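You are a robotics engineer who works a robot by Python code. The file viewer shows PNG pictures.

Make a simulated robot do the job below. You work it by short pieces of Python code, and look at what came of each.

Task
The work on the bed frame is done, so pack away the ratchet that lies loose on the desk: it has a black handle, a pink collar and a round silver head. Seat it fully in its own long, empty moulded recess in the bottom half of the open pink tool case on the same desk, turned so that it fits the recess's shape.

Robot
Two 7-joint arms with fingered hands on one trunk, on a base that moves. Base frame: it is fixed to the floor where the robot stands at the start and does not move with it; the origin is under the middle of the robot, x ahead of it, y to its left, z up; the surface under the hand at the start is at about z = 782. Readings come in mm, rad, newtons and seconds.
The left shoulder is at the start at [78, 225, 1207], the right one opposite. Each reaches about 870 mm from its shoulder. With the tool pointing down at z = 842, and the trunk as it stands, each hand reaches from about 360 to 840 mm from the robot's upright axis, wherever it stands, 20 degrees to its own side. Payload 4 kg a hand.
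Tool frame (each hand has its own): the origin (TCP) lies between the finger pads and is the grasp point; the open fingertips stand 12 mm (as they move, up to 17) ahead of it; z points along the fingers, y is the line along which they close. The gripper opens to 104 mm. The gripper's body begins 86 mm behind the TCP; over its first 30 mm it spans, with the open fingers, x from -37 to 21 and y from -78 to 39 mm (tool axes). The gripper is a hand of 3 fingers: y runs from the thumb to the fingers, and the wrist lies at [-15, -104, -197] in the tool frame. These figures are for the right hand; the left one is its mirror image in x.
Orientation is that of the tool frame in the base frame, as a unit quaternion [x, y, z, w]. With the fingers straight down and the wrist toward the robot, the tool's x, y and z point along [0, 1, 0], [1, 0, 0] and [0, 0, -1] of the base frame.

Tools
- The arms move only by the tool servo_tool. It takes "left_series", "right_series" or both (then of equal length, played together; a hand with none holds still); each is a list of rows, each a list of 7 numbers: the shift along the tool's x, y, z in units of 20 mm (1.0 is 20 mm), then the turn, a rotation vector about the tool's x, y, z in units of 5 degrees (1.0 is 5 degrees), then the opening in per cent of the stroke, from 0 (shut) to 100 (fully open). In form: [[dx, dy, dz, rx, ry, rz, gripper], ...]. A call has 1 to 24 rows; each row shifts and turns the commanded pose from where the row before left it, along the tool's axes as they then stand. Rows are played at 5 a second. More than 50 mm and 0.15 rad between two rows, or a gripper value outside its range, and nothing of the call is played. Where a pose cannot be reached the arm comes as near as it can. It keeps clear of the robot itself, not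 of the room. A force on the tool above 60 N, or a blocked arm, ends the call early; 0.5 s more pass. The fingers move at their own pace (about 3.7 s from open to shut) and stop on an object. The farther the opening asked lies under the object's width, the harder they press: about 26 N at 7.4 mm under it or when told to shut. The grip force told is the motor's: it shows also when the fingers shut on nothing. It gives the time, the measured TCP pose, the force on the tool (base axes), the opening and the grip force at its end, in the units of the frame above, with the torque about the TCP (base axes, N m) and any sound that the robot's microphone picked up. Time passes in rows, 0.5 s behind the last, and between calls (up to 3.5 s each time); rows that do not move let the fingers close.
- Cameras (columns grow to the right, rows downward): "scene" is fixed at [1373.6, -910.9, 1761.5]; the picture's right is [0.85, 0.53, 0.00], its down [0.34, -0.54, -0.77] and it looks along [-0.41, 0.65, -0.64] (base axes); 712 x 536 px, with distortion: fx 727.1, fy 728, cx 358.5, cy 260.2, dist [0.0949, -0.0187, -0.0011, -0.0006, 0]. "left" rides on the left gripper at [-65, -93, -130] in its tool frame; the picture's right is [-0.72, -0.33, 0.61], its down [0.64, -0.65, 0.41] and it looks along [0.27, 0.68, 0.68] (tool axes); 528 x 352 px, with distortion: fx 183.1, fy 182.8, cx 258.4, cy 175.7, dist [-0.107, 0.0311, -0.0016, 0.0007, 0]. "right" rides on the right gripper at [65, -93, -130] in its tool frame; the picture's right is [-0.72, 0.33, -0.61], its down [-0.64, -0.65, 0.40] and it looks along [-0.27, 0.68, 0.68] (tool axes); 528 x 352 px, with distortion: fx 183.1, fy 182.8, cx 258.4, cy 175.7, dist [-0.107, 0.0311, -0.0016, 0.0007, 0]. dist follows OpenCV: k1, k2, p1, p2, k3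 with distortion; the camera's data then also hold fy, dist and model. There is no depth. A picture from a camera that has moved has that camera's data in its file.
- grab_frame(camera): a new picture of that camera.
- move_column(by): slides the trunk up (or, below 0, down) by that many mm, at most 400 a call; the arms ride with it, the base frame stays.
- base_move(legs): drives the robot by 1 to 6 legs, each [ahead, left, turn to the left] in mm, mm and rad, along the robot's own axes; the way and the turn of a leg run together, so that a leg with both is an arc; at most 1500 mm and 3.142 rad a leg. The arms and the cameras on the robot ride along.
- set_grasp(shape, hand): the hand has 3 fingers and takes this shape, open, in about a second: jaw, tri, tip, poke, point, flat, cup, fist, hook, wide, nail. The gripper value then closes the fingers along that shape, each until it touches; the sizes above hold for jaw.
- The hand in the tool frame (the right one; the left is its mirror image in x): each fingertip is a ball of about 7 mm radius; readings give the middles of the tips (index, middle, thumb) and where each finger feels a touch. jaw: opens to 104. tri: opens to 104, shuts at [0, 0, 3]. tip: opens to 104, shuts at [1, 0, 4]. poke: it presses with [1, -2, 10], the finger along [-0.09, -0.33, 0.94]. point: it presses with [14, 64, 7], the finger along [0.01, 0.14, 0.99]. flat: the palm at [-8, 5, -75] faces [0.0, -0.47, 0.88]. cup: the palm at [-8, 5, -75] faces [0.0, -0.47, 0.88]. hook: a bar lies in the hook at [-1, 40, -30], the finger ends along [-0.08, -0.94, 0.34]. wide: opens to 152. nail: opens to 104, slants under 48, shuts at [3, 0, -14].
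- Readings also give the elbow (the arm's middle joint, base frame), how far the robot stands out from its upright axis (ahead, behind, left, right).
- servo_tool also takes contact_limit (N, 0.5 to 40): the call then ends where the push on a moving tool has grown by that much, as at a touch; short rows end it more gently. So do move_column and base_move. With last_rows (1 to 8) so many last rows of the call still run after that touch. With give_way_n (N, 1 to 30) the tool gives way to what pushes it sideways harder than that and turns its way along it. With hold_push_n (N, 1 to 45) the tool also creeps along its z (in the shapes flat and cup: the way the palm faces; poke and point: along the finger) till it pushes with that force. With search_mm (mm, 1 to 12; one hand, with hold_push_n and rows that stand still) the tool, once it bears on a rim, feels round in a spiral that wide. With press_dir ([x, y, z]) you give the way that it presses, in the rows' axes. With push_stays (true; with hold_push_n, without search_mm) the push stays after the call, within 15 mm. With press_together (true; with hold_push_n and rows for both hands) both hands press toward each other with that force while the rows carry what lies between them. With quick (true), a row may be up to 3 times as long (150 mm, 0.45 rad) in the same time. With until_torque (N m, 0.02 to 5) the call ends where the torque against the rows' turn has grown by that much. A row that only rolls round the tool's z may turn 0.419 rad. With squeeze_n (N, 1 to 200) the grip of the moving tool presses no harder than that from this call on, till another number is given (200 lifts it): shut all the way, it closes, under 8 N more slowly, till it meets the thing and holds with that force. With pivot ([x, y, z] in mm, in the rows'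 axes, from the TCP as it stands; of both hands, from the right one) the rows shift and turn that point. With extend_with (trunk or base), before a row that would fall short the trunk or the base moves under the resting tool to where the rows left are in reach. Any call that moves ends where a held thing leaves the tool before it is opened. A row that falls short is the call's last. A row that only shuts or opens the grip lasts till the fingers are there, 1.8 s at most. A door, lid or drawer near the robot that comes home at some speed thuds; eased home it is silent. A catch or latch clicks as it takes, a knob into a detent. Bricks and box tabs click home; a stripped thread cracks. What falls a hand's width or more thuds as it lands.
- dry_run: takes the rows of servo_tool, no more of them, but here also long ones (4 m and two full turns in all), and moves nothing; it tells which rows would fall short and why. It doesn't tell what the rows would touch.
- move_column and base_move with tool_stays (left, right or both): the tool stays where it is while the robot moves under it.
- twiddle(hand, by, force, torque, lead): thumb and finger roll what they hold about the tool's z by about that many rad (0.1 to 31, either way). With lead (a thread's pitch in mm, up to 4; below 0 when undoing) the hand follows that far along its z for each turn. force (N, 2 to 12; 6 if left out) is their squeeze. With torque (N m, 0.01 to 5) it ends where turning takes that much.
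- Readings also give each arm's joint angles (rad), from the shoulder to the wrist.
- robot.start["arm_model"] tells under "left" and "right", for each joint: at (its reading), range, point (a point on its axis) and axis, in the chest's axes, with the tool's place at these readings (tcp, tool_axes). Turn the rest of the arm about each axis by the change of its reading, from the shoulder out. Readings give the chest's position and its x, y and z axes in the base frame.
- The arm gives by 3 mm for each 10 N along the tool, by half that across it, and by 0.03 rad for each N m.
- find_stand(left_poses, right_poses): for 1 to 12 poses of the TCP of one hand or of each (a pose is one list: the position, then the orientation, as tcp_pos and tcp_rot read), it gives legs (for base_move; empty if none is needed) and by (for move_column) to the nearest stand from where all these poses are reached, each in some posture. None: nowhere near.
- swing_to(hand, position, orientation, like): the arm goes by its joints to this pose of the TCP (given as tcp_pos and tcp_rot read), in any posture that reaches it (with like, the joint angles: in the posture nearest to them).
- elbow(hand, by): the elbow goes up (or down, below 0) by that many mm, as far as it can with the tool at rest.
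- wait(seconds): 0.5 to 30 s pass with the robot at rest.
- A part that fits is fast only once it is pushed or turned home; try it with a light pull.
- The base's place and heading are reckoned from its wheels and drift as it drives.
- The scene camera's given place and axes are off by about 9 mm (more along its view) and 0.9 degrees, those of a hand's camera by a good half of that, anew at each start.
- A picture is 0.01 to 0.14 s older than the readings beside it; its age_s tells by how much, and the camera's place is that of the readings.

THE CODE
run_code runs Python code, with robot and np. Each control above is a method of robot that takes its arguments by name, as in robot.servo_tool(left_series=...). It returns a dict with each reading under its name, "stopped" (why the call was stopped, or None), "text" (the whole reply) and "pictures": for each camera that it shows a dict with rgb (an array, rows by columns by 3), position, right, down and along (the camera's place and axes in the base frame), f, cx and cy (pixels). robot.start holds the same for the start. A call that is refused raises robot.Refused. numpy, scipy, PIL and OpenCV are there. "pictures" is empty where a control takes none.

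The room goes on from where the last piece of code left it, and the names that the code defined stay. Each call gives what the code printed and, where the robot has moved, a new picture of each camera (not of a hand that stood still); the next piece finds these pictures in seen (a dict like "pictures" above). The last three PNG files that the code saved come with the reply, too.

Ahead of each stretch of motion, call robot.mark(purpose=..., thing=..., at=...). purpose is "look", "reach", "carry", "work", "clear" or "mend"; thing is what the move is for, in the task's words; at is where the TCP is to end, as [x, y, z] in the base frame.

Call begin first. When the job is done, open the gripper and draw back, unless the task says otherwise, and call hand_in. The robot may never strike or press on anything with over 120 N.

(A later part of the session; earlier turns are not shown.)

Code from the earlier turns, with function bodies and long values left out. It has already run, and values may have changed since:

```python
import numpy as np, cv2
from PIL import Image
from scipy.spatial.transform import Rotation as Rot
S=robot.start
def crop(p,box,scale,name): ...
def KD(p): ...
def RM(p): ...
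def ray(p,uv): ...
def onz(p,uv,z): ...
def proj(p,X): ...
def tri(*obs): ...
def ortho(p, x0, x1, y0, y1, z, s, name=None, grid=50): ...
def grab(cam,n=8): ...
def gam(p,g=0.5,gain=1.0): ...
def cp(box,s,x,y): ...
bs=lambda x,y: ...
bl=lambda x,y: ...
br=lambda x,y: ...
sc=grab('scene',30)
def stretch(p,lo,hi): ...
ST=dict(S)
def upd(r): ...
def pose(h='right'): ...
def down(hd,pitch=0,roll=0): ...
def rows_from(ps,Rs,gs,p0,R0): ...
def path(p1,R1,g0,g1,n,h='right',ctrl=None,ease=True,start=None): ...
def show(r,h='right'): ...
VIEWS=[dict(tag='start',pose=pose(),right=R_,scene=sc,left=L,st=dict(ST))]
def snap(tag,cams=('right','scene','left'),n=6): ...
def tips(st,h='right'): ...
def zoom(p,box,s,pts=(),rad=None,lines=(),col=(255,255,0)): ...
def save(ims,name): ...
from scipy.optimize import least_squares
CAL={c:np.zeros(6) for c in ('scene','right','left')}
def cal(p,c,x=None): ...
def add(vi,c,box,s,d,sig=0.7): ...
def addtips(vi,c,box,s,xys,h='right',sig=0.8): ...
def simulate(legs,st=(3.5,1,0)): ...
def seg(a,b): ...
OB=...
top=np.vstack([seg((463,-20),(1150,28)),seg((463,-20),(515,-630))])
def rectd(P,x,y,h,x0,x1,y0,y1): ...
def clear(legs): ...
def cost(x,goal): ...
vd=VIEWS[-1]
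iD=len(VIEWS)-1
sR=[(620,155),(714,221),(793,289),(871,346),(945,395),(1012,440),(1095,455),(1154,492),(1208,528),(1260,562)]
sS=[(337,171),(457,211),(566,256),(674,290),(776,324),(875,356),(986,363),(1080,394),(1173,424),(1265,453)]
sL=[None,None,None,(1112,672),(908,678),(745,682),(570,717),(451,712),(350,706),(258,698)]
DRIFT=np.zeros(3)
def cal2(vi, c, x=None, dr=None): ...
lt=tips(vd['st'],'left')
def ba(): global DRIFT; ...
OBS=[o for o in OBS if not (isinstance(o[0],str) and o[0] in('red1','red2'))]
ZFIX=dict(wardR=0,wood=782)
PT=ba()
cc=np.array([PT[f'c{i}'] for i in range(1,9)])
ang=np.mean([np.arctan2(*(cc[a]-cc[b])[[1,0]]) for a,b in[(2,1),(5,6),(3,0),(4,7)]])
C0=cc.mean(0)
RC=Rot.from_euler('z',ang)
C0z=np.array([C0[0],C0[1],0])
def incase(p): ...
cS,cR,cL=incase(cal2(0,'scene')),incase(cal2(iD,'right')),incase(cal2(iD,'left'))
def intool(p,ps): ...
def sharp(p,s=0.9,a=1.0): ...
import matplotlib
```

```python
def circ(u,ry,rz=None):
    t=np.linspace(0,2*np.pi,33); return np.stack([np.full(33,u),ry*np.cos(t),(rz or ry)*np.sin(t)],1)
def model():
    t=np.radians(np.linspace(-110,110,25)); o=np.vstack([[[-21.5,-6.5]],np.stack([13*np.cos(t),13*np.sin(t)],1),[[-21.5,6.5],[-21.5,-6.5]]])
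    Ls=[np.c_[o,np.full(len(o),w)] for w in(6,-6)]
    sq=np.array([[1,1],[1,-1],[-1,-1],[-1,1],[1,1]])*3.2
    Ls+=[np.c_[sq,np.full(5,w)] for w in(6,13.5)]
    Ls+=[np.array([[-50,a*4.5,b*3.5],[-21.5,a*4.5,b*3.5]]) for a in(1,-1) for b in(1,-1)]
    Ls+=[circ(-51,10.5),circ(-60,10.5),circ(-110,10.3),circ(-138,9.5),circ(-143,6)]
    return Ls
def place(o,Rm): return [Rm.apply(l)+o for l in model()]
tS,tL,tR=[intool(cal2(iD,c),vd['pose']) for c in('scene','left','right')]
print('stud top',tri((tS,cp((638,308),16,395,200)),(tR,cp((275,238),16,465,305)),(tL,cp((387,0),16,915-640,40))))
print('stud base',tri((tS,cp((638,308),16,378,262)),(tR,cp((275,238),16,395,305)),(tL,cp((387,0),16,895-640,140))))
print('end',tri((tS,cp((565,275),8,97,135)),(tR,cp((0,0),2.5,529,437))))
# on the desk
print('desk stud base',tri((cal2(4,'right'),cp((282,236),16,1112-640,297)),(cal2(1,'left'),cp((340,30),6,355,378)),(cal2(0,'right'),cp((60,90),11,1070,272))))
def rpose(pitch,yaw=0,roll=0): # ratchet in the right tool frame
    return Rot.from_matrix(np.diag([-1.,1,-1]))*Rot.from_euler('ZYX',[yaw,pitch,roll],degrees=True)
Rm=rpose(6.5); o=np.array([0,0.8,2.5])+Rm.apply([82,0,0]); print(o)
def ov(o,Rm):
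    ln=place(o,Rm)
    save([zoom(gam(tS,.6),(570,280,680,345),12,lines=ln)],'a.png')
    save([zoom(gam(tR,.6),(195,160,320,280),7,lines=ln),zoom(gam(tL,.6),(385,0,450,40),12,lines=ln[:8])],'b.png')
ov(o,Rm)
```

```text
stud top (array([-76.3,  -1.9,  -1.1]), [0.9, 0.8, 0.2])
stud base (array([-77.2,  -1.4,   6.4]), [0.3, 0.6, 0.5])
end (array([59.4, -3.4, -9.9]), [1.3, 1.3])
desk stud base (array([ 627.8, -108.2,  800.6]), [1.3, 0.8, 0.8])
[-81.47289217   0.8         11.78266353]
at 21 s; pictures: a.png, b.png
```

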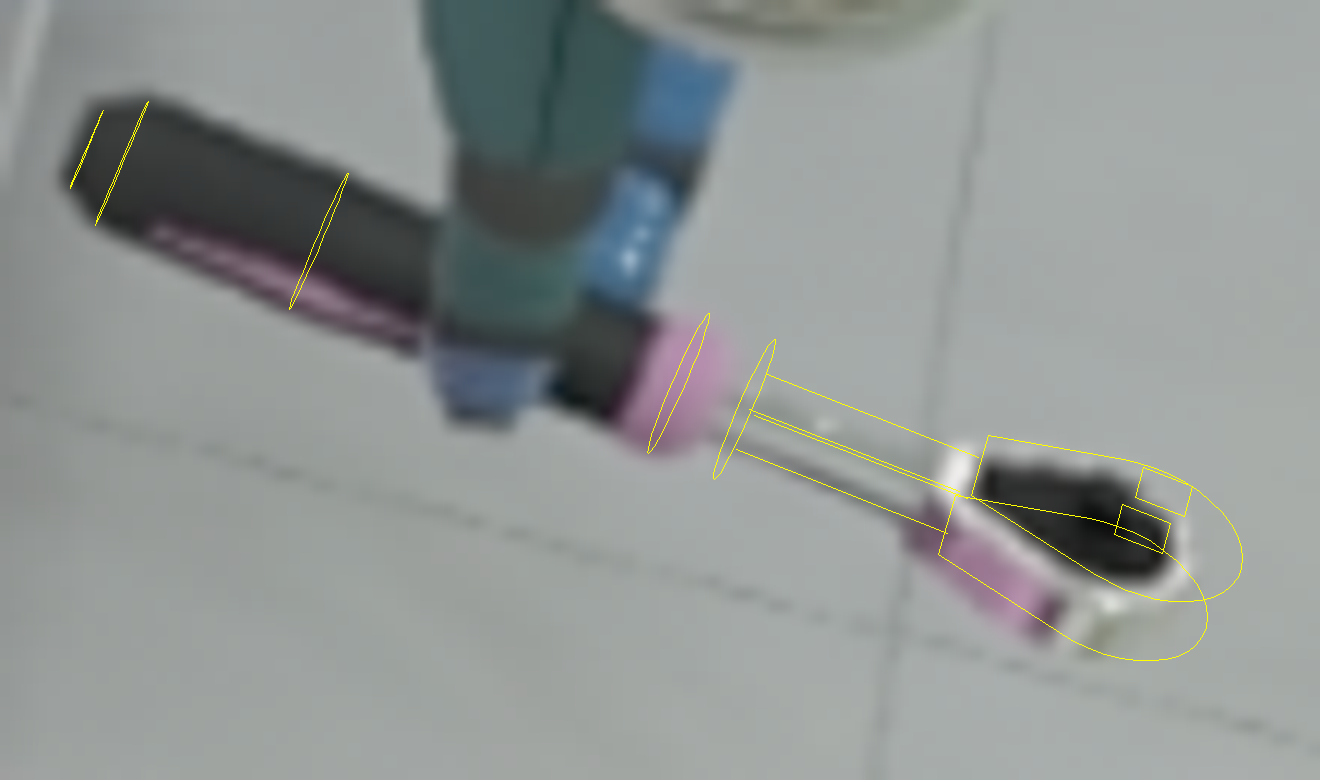

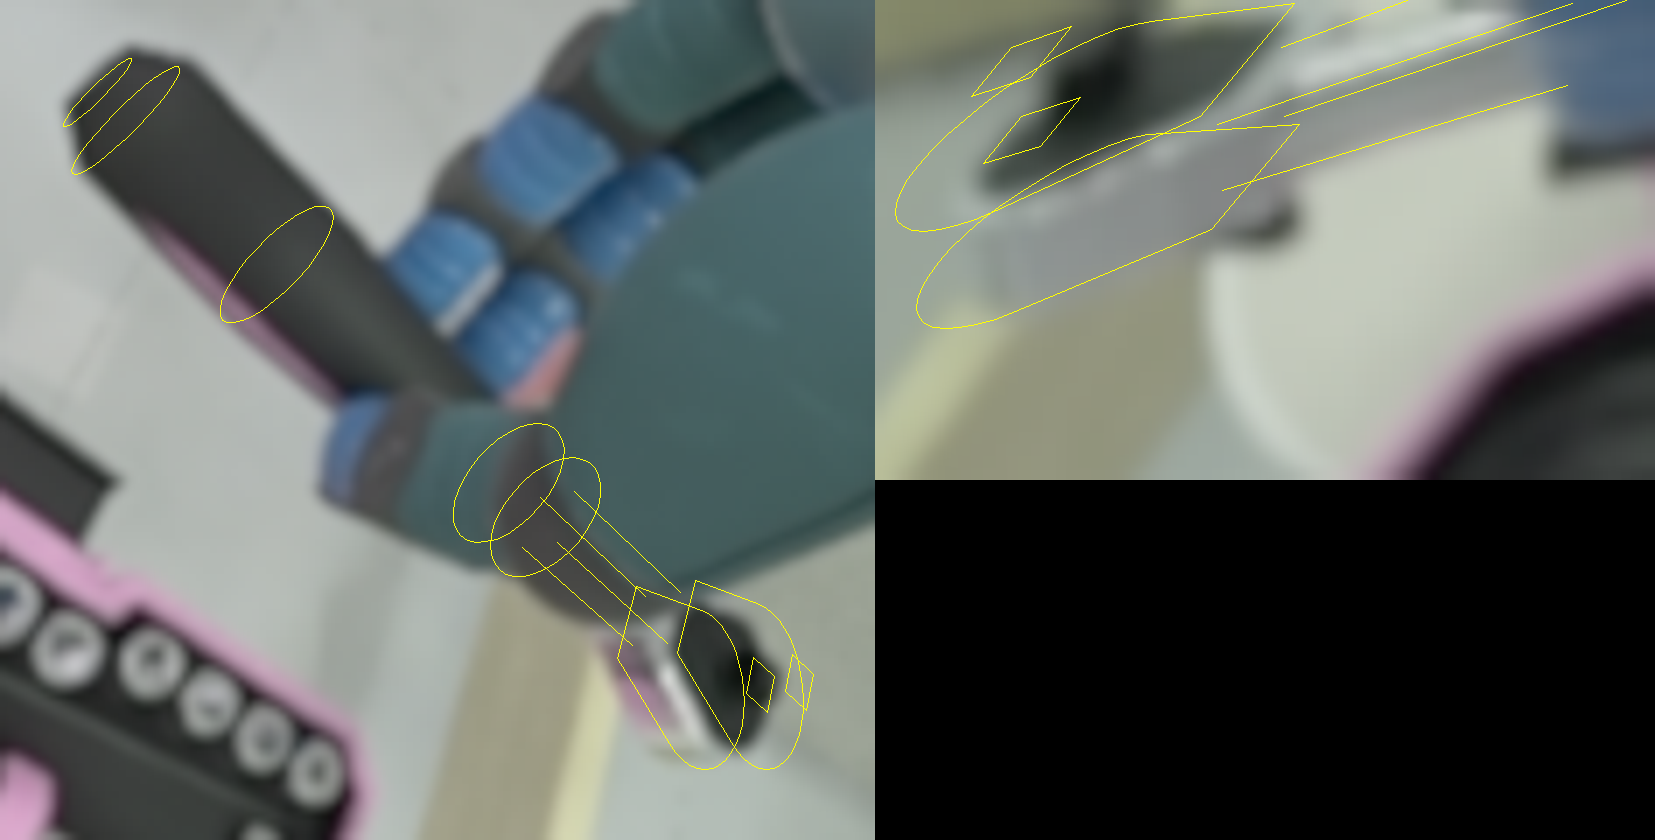

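```python
def model():
    t=np.radians(np.linspace(-110,110,25)); o=np.vstack([[[-20.5,-6.5]],np.stack([12.5*np.cos(t),12.5*np.sin(t)],1),[[-20.5,6.5],[-20.5,-6.5]]])
    Ls=[np.c_[o,np.full(len(o),w)] for w in(6,-6)]
    sq=np.array([[1,1],[1,-1],[-1,-1],[-1,1],[1,1]])*3.2
    Ls+=[np.c_[sq,np.full(5,w)] for w in(6,13.5)]
    Ls+=[np.array([[-48,a*4.5,b*3.5],[-20.5,a*4.5,b*3.5]]) for a in(1,-1) for b in(1,-1)]
    Ls+=[circ(-49,8.5),circ(-52,10.5),circ(-59,9.5),circ(-106,10.3),circ(-133,9.7),circ(-139,6.5)]
    return Ls
Rm=rpose(7.3,-1.2); o=np.array([-76.3,-1.0,12.3]); ov(o,Rm); RAT_R=(o,Rm)
AM=S['arm_model']
def fk(h,q):
    m=AM[h]; Rr=Rot.identity(); t=np.zeros(3); pts=[];axs=[]
    for i in range(7):
        p=Rr.apply(m['point'][i])+t; a=Rr.apply(m['axis'][i]); pts.append(p);axs.append(a)
        Ri=Rot.from_rotvec(a*(q[i]-m['at'][i])); Rr=Ri*Rr; t=Ri.apply(t-p)+p
    return Rr.apply(m['tcp'])+t,Rr*Rot.from_matrix(np.array(m['tool_axes']).T),np.array(pts),np.array(axs)
def chest(): return np.array(ST['chest position']),Rot.from_matrix(np.array(ST['chest axes']).T)
cp_,cR_=chest()
for h in('right','left'):
    p,Rr,pts,_=fk(h,ST[h+'_joint angles']); print(h,cR_.apply(p)+cp_,pose(h)[0],np.degrees(((cR_*Rr).inv()*pose(h)[1]).magnitude()),(cR_.apply(pts)+cp_).round()[[1,3,5]])
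def track(h,q,poses,ch):
    q=np.array(q,float); rg=np.array(AM[h]['range']); out=[]
    for P,Rw in poses:
        Pc=ch[1].inv().apply(P-ch[0]); Rc=ch[1].inv()*Rw; q0=q.copy()
        def f(x):
            p,Rr,_,_=fk(h,x); return np.r_[(p-Pc),300*(Rr*Rc.inv()).as_rotvec(),3*(x-q0),0.5*((x-rg.mean(1))/(np.ptp(rg,axis=1)/2))**5]
        s=least_squares(f,np.clip(q,rg[:,0]+1e-3,rg[:,1]-1e-3),bounds=(rg[:,0],rg[:,1]),max_nfev=20); q=s.x
        out.append((q.copy(),np.linalg.norm(s.fun[:6]),ch[1].apply(fk(h,q)[2])+ch[0]))
    return out
def interp(a,b,n):
    w=(a[1].inv()*b[1]).as_rotvec(); return [(a[0]+(b[0]-a[0])*u,a[1]*Rot.from_rotvec(w*u)) for u in np.arange(1,n+1)/n]
```

```text
right [1256.13564971   70.99875486  936.61979916] [1258.2   68.4  933.1] 0.3259211900816979 [[ 779.   58. 1212.]
 [ 987. -153. 1089.]
 [1281.  -31. 1134.]]
left [1226.12405736  386.59974408  984.68132999] [1227.7  385.   984.1] 0.13314260549013124 [[ 828.  503. 1207.]
 [ 976.  533.  923.]
 [1125.  414. 1182.]]
at 21 s; pictures: a.png, b.png
```

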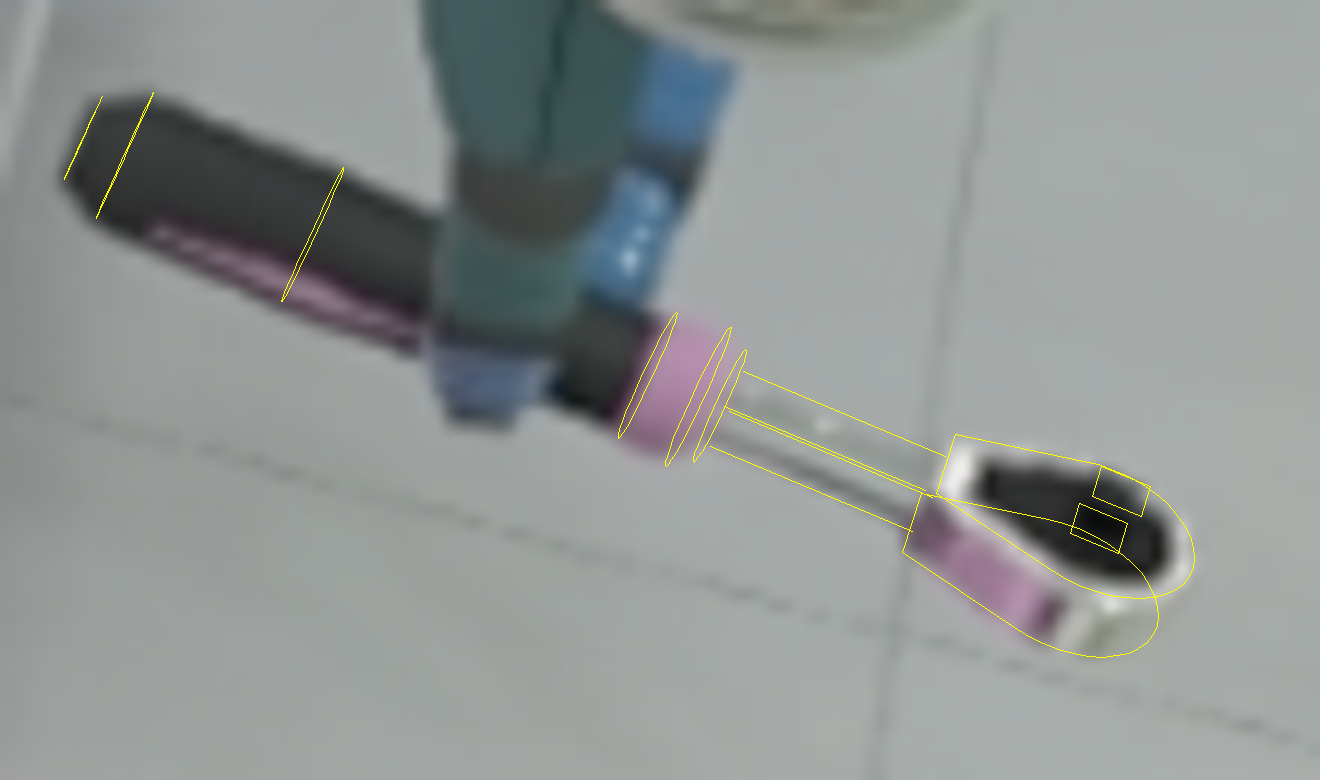

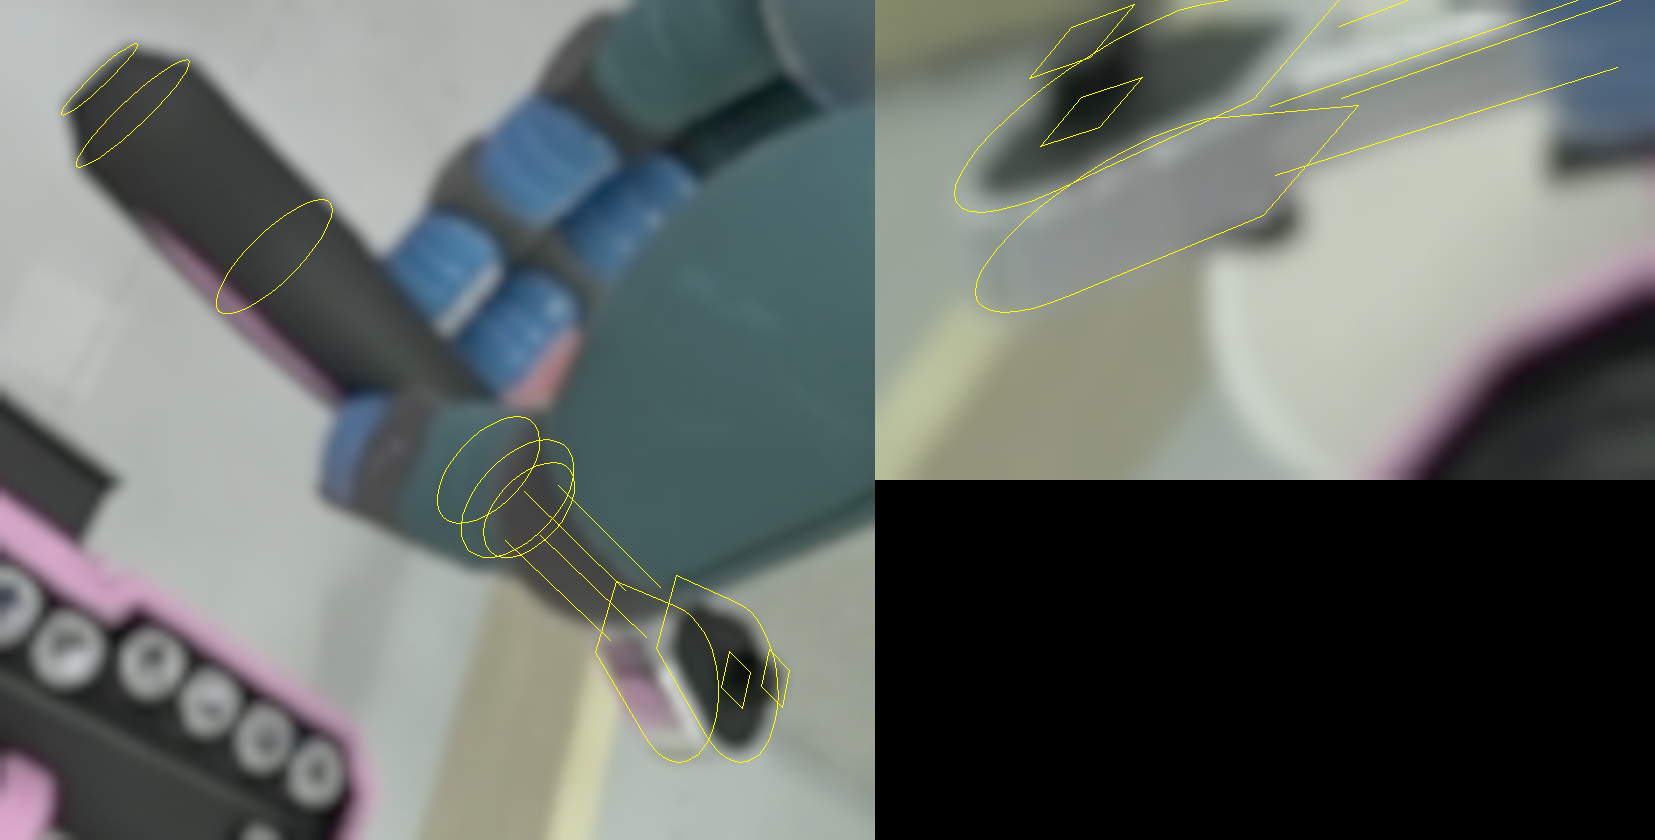

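```python
def case2w(p): return RC.apply(p)+C0z
UG=-36.
def left_from_right(pr,Rr,rat=None,back=0):
    o,Rm=rat or RAT_R; Rw=Rr*Rm; return pr+Rr.apply(o)+Rw.apply([UG,0,-2.5-back]),Rw
PLACE=(case2w([68+UG,-30.5,806]),down(np.degrees(ang)-90)); print(PLACE[0])
def margin(h,q): rg=np.array(AM[h]['range']); return np.minimum(q-rg[:,0],rg[:,1]-q)
def segd(a,b,p):
    t=np.clip((p-a)@(b-a)/((b-a)@(b-a)),0,1); return np.linalg.norm(a+t*(b-a)-p)
BOT=np.array([762,-262,965.])
def trial(b,H,yaw,pitch,roll,verbose=False):
    c0=chest(); h0=-0.126; ch=(np.array([b[0],b[1],c0[0][2]]),Rot.from_euler('z',b[2]))
    ride=lambda ps:(ch[1].apply(c0[1].inv().apply(ps[0]-c0[0]))+ch[0],ch[1]*c0[1].inv()*ps[1])
    Rr=Rot.from_euler('ZYX',[yaw,pitch,roll],degrees=True)*down(90); H=np.array(H,float)
    tr=track('right',ST['right_joint angles'],interp(ride(pose()),(H,Rr),6),ch)
    Lp=left_from_right(H,Rr); l0=ride(pose('left'))
    tl=track('left',ST['left_joint angles'],interp(l0,Lp,6)+interp(Lp,PLACE,6),ch)
    bd=min(min(segd(t[2][1],t[2][3],BOT),segd(t[2][3],t[2][5],BOT)) for t in tr)
    rot=np.degrees([(ride(pose())[1].inv()*Rr).magnitude(),(l0[1].inv()*Lp[1]).magnitude(),(Lp[1].inv()*PLACE[1]).magnitude()]).round()
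    print(b,H,(yaw,pitch,roll),'err',round(max(t[1] for t in tr),1),round(max(t[1] for t in tl),1),'marg',margin('right',tr[-1][0]).min().round(2),margin('left',tl[5][0]).min().round(2),margin('left',tl[-1][0]).min().round(2),'bottle',round(bd),'rot',rot,'\n   qR',tr[-1][0].round(2),'qL',tl[5][0].round(2),tl[-1][0].round(2),'elbR',tr[-1][2][3].round(),'wrR',tr[-1][2][5].round(),'elbL',tl[5][2][3].round(),tl[-1][2][3].round())
for b in [(900,280,-0.22)]:
    for ypr in [(0,0,90),(-10,45,90),(-10,90,90),(0,30,75),(0,45,75),(0,60,90),(10,60,75)]:
        trial(b,(1300,50,1020),*ypr)
```

```text
[1295.22147948  -15.53481632  806.        ]
(900, 280, -0.22) [1300.   50. 1020.] (0, 0, 90) err 0.0 0.1 marg 0.18 0.86 0.61 bottle 284 rot [ 90. 109.  90.] 
   qR [ 0.24  0.44 -0.13  1.41  2.69 -1.63 -1.48] qL [ 0.49  0.47 -0.99  1.65  0.46  0.71  0.29] [ 1.07  0.21 -1.37  1.46  0.9  -0.81  0.29] elbR [ 997. -102.  931.] wrR [1315. -147.  916.] elbL [1211.  554.  956.] [1304.  406. 1060.]
(900, 280, -0.22) [1300.   50. 1020.] (-10, 45, 90) err 0.0 0.1 marg 0.32 0.11 0.25 bottle 202 rot [103.  91.  90.] 
   qR [-0.09  0.52 -0.08  1.84  2.54 -0.96 -0.85] qL [-0.12 -0.29 -0.27  1.79  1.58 -0.79 -0.81] [ 0.49 -0.16 -0.7   1.44  0.43 -1.26 -0.34] elbR [ 883. -106.  925.] wrR [1204. -133.  935.] elbL [989. 391. 900.] [1156.  370.  937.]
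(900, 280, -0.22) [1300.   50. 1020.] (-10, 90, 90) err 0.0 0.0 marg 0.39 0.08 0.35 bottle 118 rot [126.  83. 107.] 
   qR [-0.14  0.96 -0.24  2.12  2.39 -0.43  0.06] qL [-0.28 -0.32 -0.41  2.08  0.69 -0.88  0.51] [ 0.59 -0.05 -0.82  1.44  0.55 -1.19 -0.21] elbR [ 851. -204. 1017.] wrR [1163. -126. 1005.] elbL [944. 385. 909.] [1191.  388.  949.]
(900, 280, -0.22) [1300.   50. 1020.] (0, 30, 75) err 0.0 0.0 marg 0.3 0.55 0.61 bottle 232 rot [ 80. 102. 105.] 
   qR [ 0.2   0.64 -0.19  1.61  2.56 -1.34 -0.98] qL [ 0.12  0.15 -0.79  1.63  0.38  0.65  0.52] [ 1.06  0.21 -1.35  1.46  0.9  -0.82  0.28] elbR [ 967. -153.  958.] wrR [1288. -168.  969.] elbL [1080.  498.  890.] [1302.  407. 1056.]
(900, 280, -0.22) [1300.   50. 1020.] (0, 45, 75) err 0.0 0.0 marg 0.32 0.45 0.59 bottle 215 rot [ 86.  96. 107.] 
   qR [ 0.17  0.7  -0.21  1.67  2.55 -1.23 -0.74] qL [-0.06  0.05 -0.73  1.76  0.37  0.41  0.58] [ 1.    0.19 -1.29  1.46  0.86 -0.87  0.22] elbR [ 954. -165.  966.] wrR [1275. -168.  974.] elbL [1018.  481.  884.] [1292.  409. 1040.]
(900, 280, -0.22) [1300.   50. 1020.] (0, 60, 90) err 0.0 0.1 marg 0.32 0.5 0.51 bottle 176 rot [105.  84.  99.] 
   qR [-0.03  0.67 -0.16  1.83  2.54 -0.94 -0.55] qL [-0.07  0.1  -0.66  1.96  0.77 -0.1   0.38] [ 0.81  0.11 -1.07  1.45  0.74 -1.03  0.04] elbR [ 896. -148.  951.] wrR [1217. -147.  955.] elbL [1020.  499.  884.] [1253.  408.  992.]
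(900, 280, -0.22) [1300.   50. 1020.] (10, 60, 75) err 0.0 0.0 marg 0.29 0.11 0.58 bottle 235 rot [ 90.  92. 116.] 
   qR [ 0.28  0.77 -0.32  1.59  2.57 -1.3  -0.5 ] qL [-0.44 -0.29 -0.67  1.85 -0.06  0.24  0.77] [ 0.96  0.18 -1.24  1.46  0.84 -0.91  0.18] elbR [ 982. -182.  988.] wrR [1303. -170.  982.] elbL [896. 395. 920.] [1285.  410. 1029.]
at 21 s; pictures: none, as the robot has not moved
```

```python
print('towel top',tri((cal2(0,'scene'),(358,338)),(cal2(0,'left'),cp((220,0),4,410,135)),(cal2(0,'right'),cp((10,10),4,903,272))),tri((cal2(0,'scene'),(462,383)),(cal2(0,'left'),cp((220,0),4,280,112)),(cal2(0,'right'),cp((10,10),4,985,215))))
legs=[[160,22,-0.095]]; tr=simulate(legs,(722,289,-0.126)); print(tr[-1],{k:round(min(rectd(P,*s,-305,305,-240,240) for s in tr)) for k,P in OB.items()},min(rectd(top,*s,-250,150,-150,150) for s in tr),min(rectd(OB['ward'],*s,150,300,0,334) for s in tr))
robot.mark(purpose='carry',thing='ratchet',at=[1395,14,933])
r=upd(robot.base_move(legs=legs)); print(r['text'])
v=snap('drive2',n=12)
H=np.array([1300,25,1060.]); RH=Rot.from_euler('ZYX',[-2,50,82],degrees=True)*down(90)
Lp=left_from_right(H,RH); Lpre=left_from_right(H,RH,back=45); print(Lp[0],Lpre[0])
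b=(*ST['chest position'][:2],ST['robot x, y, heading'][2]); trial(b,H,-2,50,82)
rr=path(H,RH,0,0,18); rl=path(*Lpre,100,36,18,h='left')
print(robot.dry_run(right_series=rr,left_series=rl)['text'])
ex=rows_from([Lp[0]],[Lp[1]],[36],*Lpre)
print(robot.dry_run(right_series=rr+[[0]*7],left_series=rl+ex)['text'])
```

```text
towel top (array([ 897.8, -148.9,  846.1]), [4.6, 5.3, 2.9]) (array([1095. , -144.2,  844.9]), [2.3, 4.8, 5.1])
[ 8.83335087e+02  2.83051005e+02 -2.21000000e-01] {'box': 352, 'panel': 186, 'ward': 121} 86.45922425595778 156.34148215489975
clock: 22.5
left_tcp_pos: [1396.4, 326.6, 983.7]
left_tcp_rot: [0.783, 0.622, -0.001, -0.002]
left_contact_force: [0.1, -0.2, -0.1]
left_torque: [0.0, 0.02, -0.03]
left_finger_gap: 103.7
left_gripper_force: 0.2
left_shape: jaw
left_fingertips: [[-5.7, 57.6, 2.5], [10.9, 59.1, 4.3], [0.1, -59.3, 1.6]]
left_joint angles: [0.375, 0.197, -0.15, 2.318, 0.105, -2.012, 0.342]
left_elbow: [1157.2, 497.8, 924.1]
right_tcp_pos: [1393.0, 7.9, 933.9]
right_tcp_rot: [-0.002, 1.0, 0.001, 0.0]
right_contact_force: [-0.8, 0.1, -1.6]
right_torque: [0.03, 0.02, -0.02]
right_finger_gap: 14.2
right_gripper_force: 25.5
right_shape: jaw
right_fingertips: [[4.6, 14.9, 3.4], [-11.4, 13.6, 4.0], [0.0, -13.1, 2.6]]
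right_touch: [[6.0, 11.2, 4.2], [-11.3, 9.3, 4.9], [0.6, -9.7, 3.0]]
right_joint angles: [0.855, 0.806, -0.658, 1.463, 1.717, -1.496, -1.166]
right_elbow: [1098.9, -183.5, 1088.8]
trunk travel left (down, up): [-621.0, 319.0]
robot x, y, heading: [881.5, 285.5, -0.23]
stands out: [656.0, 343.0, 334.0, 488.0]
chest position: [886.1, 282.2, 1204.4]
chest axes: [[0.9739, -0.2271, -0.0042], [0.2271, 0.9739, 0.0006], [0.0039, -0.0016, 1.0]]
[1324.9550194    34.2066113  1028.07291568] [1318.16082749   78.68835052 1028.53533547]
(886.1, 282.2, -0.23) [1300.   25. 1060.] (-2, 50, 82) err 0.0 0.0 marg 0.28 0.43 0.58 bottle 188 rot [ 95.  91. 101.] 
   qR [ 0.14  0.72 -0.13  1.73  2.59 -1.09 -0.61] qL [ 0.03  0.03 -0.68  1.87  0.53  0.08  0.5 ] [ 0.95  0.18 -1.2   1.42  0.86 -0.91  0.13] elbR [ 925. -168.  969.] wrR [1244. -183. 1000.] elbL [1034.  469.  886.] [1271.  409. 1027.]
every row is in reach
left fingertips at the last pose, as now bent (base frame): [[1358.0, 82.0, 1071.0], [1369.0, 83.0, 1058.0], [1270.0, 71.0, 993.0]]
right fingertips at the last pose, as now bent (base frame): [[1307.0, 32.0, 1074.0], [1317.0, 33.0, 1061.0], [1289.0, 28.0, 1053.0]]
every row is in reach
left fingertips at the last pose, as now bent (base frame): [[1364.0, 38.0, 1071.0], [1376.0, 39.0, 1058.0], [1277.0, 26.0, 993.0]]
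right fingertips at the last pose, as now bent (base frame): [[1307.0, 32.0, 1074.0], [1317.0, 33.0, 1061.0], [1289.0, 28.0, 1053.0]]
at 23 s; pictures: scene, right, left
```

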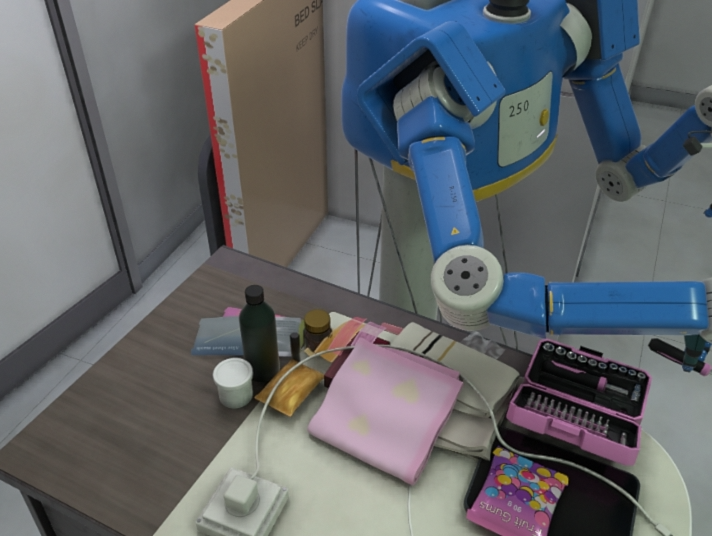

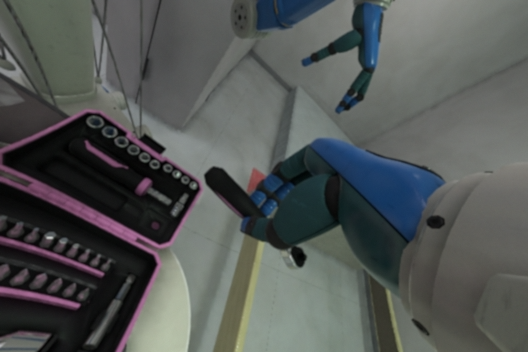

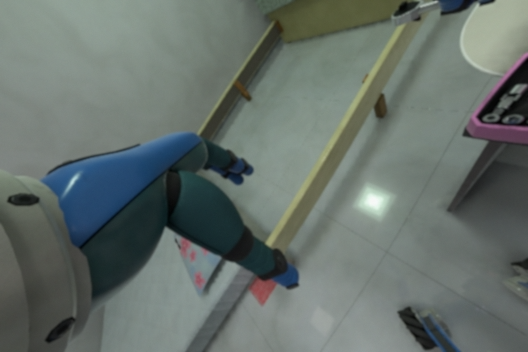

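```python
H=np.array([1305,22,1080.]); RH=Rot.from_euler('ZYX',[-3,48,78],degrees=True)*down(90)
trial(b,H,-3,48,78)
Lp=left_from_right(H,RH); Lpre=left_from_right(H,RH,back=40); print(Lp[0],Lpre[0])
rr=path(H,RH,0,0,20); rl=path(*Lpre,100,32,20,h='left',ctrl=left_from_right(H,RH,back=170)[0])
d=robot.dry_run(right_series=rr+[[0]*7],left_series=rl+rows_from([Lp[0]],[Lp[1]],[32],*Lpre))['text']; print(d)
if d.startswith('every'):
    robot.mark(purpose='carry',thing='ratchet, to the left hand to turn it drive-down',at=H.tolist())
    r=upd(robot.servo_tool(right_series=rr,left_series=rl)); print(r['text'])
    v=snap('offer',n=12); iO=len(VIEWS)-1
    def ovw(vi,o,Rm,names=('a.png','b.png','c.png'),cams=('left','right','scene'),g=.6,tp=True,extra=()):
        v=VIEWS[vi]; ln=place(o,Rm)+list(extra); pts=list(tips(v['st']))+list(tips(v['st'],'left')) if tp else []
        for c,nm in zip(cams,names):
            p=cal2(vi,c); u=proj(p,np.vstack(ln)); lo=(u.min(0)-25).astype(int); hi=(u.max(0)+25).astype(int)
            s=min(1300/(hi[0]-lo[0]),1000/(hi[1]-lo[1])); s=int(s); print(c,lo,s)
            save(zoom(gam(p,g),(lo[0],lo[1],hi[0],hi[1]),s,pts,5.5,ln),nm)
    p,Rr=pose(); ovw(iO,p+Rr.apply(RAT_R[0]),Rr*RAT_R[1])
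```

```text
(886.1, 282.2, -0.23) [1305.   22. 1080.] (-3, 48, 78) err 0.0 0.0 marg 0.28 0.38 0.59 bottle 198 rot [ 91.  93. 104.] 
   qR [ 0.2   0.75 -0.13  1.72  2.58 -1.12 -0.59] qL [ 0.04 -0.02 -0.66  1.86  0.47  0.11  0.53] [ 0.97  0.19 -1.23  1.42  0.88 -0.89  0.15] elbR [ 941. -179.  982.] wrR [1258. -190. 1028.] elbL [1032.  454.  887.] [1276.  409. 1034.]
[1330.68387776   30.59894292 1048.48413095] [1323.27604628   69.87135757 1046.81036857]
left hand would fall short: row 7, 8, 9, 10 (row 7: the arm would meet the robot's body; short by 7.0 mm and 0.035 rad; another posture of the arm reaches the last pose; with extend_with the robot looks for a place from which the rows are in reach)
left fingertips at the last pose, as now bent (base frame): [[1368.0, 38.0, 1092.0], [1380.0, 39.0, 1080.0], [1284.0, 20.0, 1012.0]]
right fingertips at the last pose, as now bent (base frame): [[1312.0, 30.0, 1094.0], [1322.0, 31.0, 1082.0], [1295.0, 25.0, 1072.0]]
at 23 s; pictures: scene
```

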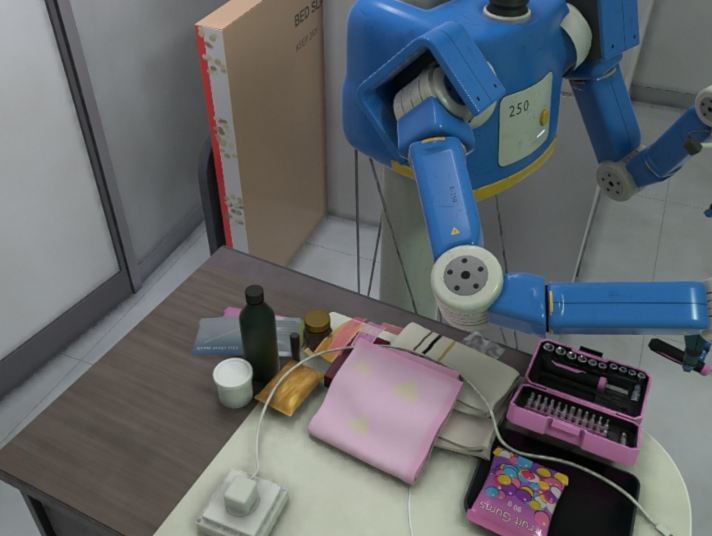

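```python
def ovw(vi,o,Rm,names=('a.png','b.png','c.png'),cams=('left','right','scene'),g=.6,tp=True,extra=(),pad=25,draw=True):
    v=VIEWS[vi]; ln=place(o,Rm)+list(extra); pts=list(tips(v['st']))+list(tips(v['st'],'left')) if tp else []
    for c,nm in zip(cams,names):
        p=cal2(vi,c); u=proj(p,np.vstack(ln)); lo=(u.min(0)-pad).astype(int); hi=(u.max(0)+pad).astype(int)
        s=min(1300/(hi[0]-lo[0]),1000/(hi[1]-lo[1])); s=int(s); print(c,lo,s)
        save(zoom(gam(p,g),(lo[0],lo[1],hi[0],hi[1]),s,pts if draw else [],5.5,ln if draw else []),nm)
ok=False
for ctrl in ([1345,230,1020],[1360,200,1015],[1380,260,1015]):
    rl=path(*Lpre,100,32,20,h='left',ctrl=ctrl)
    d=robot.dry_run(right_series=rr+[[0]*7],left_series=rl+rows_from([Lp[0]],[Lp[1]],[32],*Lpre))['text']; print(ctrl,d.split('\n')[0])
    if d.startswith('every'): ok=True;break
if ok:
    robot.mark(purpose='carry',thing='ratchet, to the left hand to turn it drive-down',at=H.tolist())
    r=upd(robot.servo_tool(right_series=rr,left_series=rl)); print(r['text'])
    v=snap('offer',n=12); iO=len(VIEWS)-1
    p,Rr=pose(); ovw(iO,p+Rr.apply(RAT_R[0]),Rr*RAT_R[1])
```

```text
[1345, 230, 1020] every row is in reach
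clock: 27.8
left_tcp_pos: [1321.4, 71.6, 1049.3]
left_tcp_rot: [0.598, 0.351, -0.244, 0.678]
left_contact_force: [-0.2, -0.5, 0.4]
left_torque: [0.04, -0.03, -0.01]
left_finger_gap: 32.4
left_gripper_force: 0.1
left_shape: jaw
left_fingertips: [[-6.8, 23.1, 3.7], [10.8, 24.0, 3.8], [-0.1, -23.9, 3.2]]
left_joint angles: [-0.031, 0.075, -0.642, 1.983, 0.323, 0.093, 0.719]
left_elbow: [1014.0, 489.0, 882.3]
right_tcp_pos: [1303.9, 24.3, 1080.4]
right_tcp_rot: [0.274, 0.703, 0.584, -0.301]
right_contact_force: [0.0, -0.2, -0.8]
right_torque: [0.01, 0.02, -0.01]
right_finger_gap: 13.8
right_gripper_force: 25.7
right_shape: jaw
right_fingertips: [[4.6, 14.9, 3.4], [-11.4, 13.6, 4.0], [-0.3, -14.0, 3.0]]
right_touch: [[4.6, 10.9, 3.2], [-10.6, 8.9, 4.6], [-0.6, -8.9, 2.9]]
right_joint angles: [0.195, 0.688, -0.075, 1.735, 2.498, -1.14, -0.525]
right_elbow: [942.4, -165.6, 971.2]
left joints allow a turn about the tool's z of: [4.538, -0.175]
right joints allow a turn about the tool's z of: [3.665, -1.571]
trunk travel left (down, up): [-621.0, 319.0]
robot x, y, heading: [881.5, 285.5, -0.23]
stands out: [542.0, 343.0, 302.0, 498.0]
chest position: [882.2, 281.9, 1205.0]
chest axes: [[0.9739, -0.227, -0.0019], [0.227, 0.9739, 0.0013], [0.0015, -0.0017, 1.0]]
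left [220 127] 6
right [179 139] 6
scene [608 199] 7
at 28 s; pictures: scene, right, left, a.png, b.png, c.png
```

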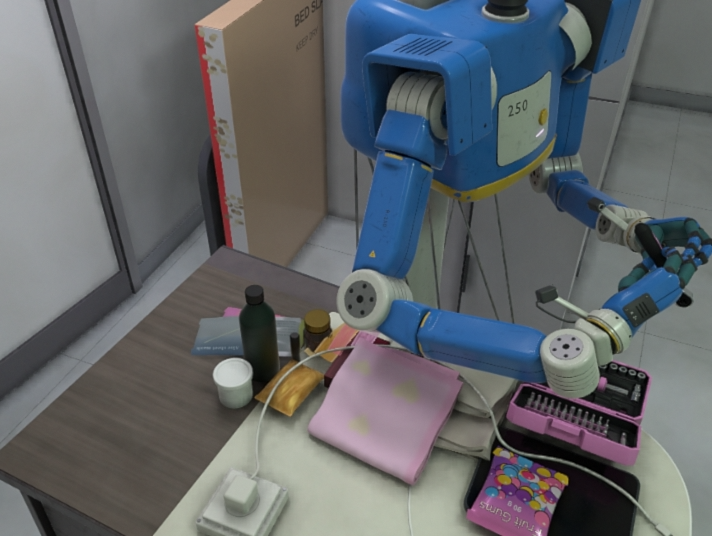

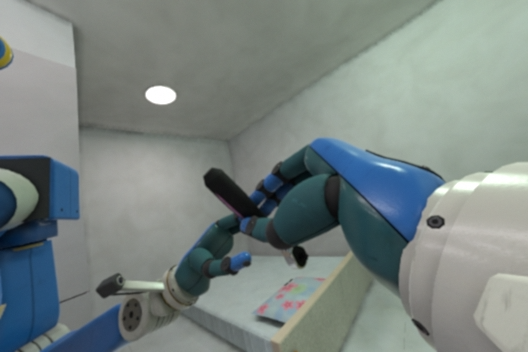

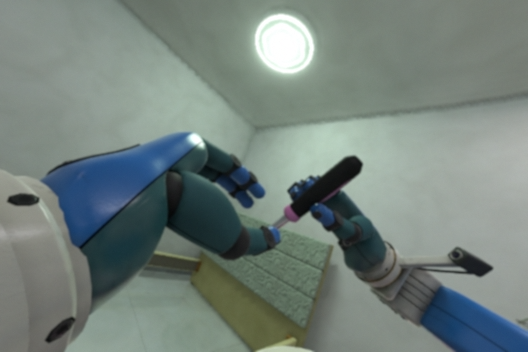

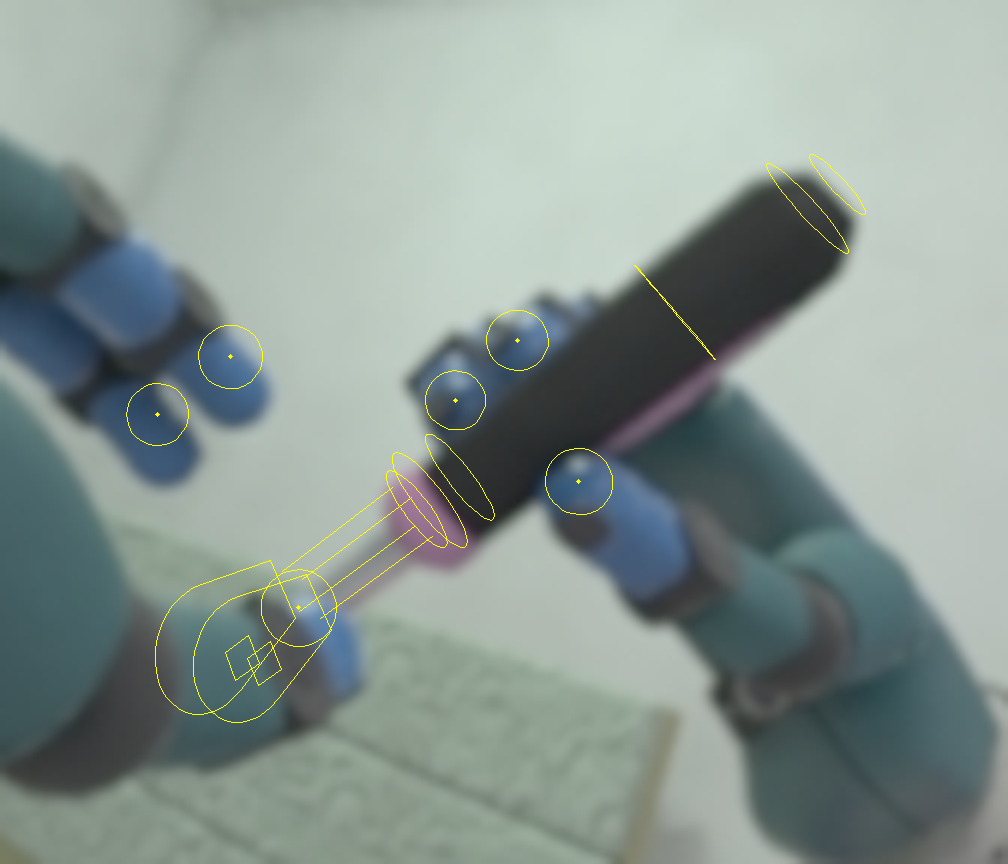

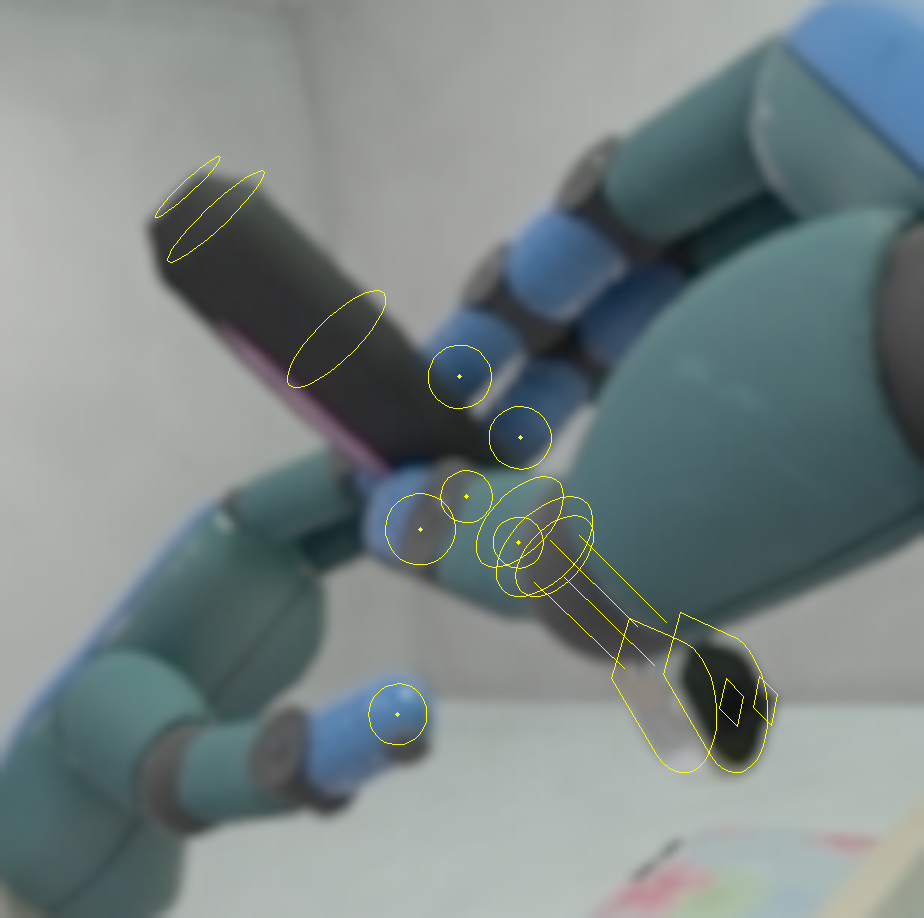

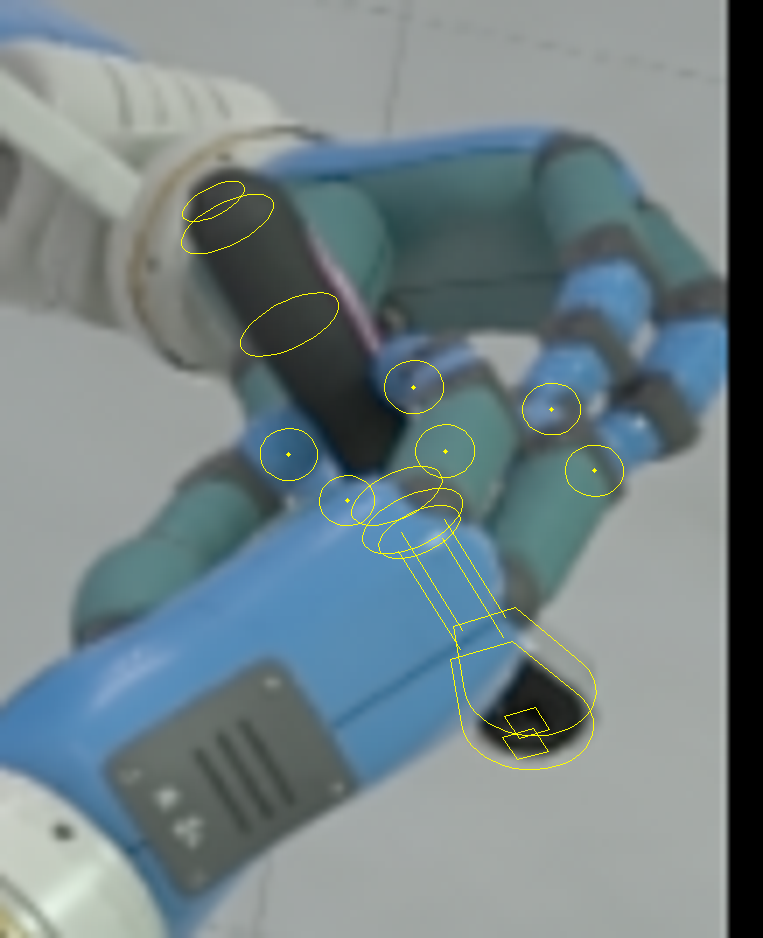

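```python
iD2=iO-1
crop(gam(VIEWS[iD2]['right'],.6),(0,100,220,265),6,'a.png')
save([zoom(gam(cal(VIEWS[0]['left'],'left'),.7),(210,145,310,295),6,tips(VIEWS[0]['st'],'left'),5.5),zoom(gam(VIEWS[iO]['left'],.7),(215,150,370,265),6)],'b.png')
crop(gam(VIEWS[iO]['right'],.6),(195,160,320,285),8,'c.png')
```

```text
at 28 s; pictures: a.png, b.png, c.png
```

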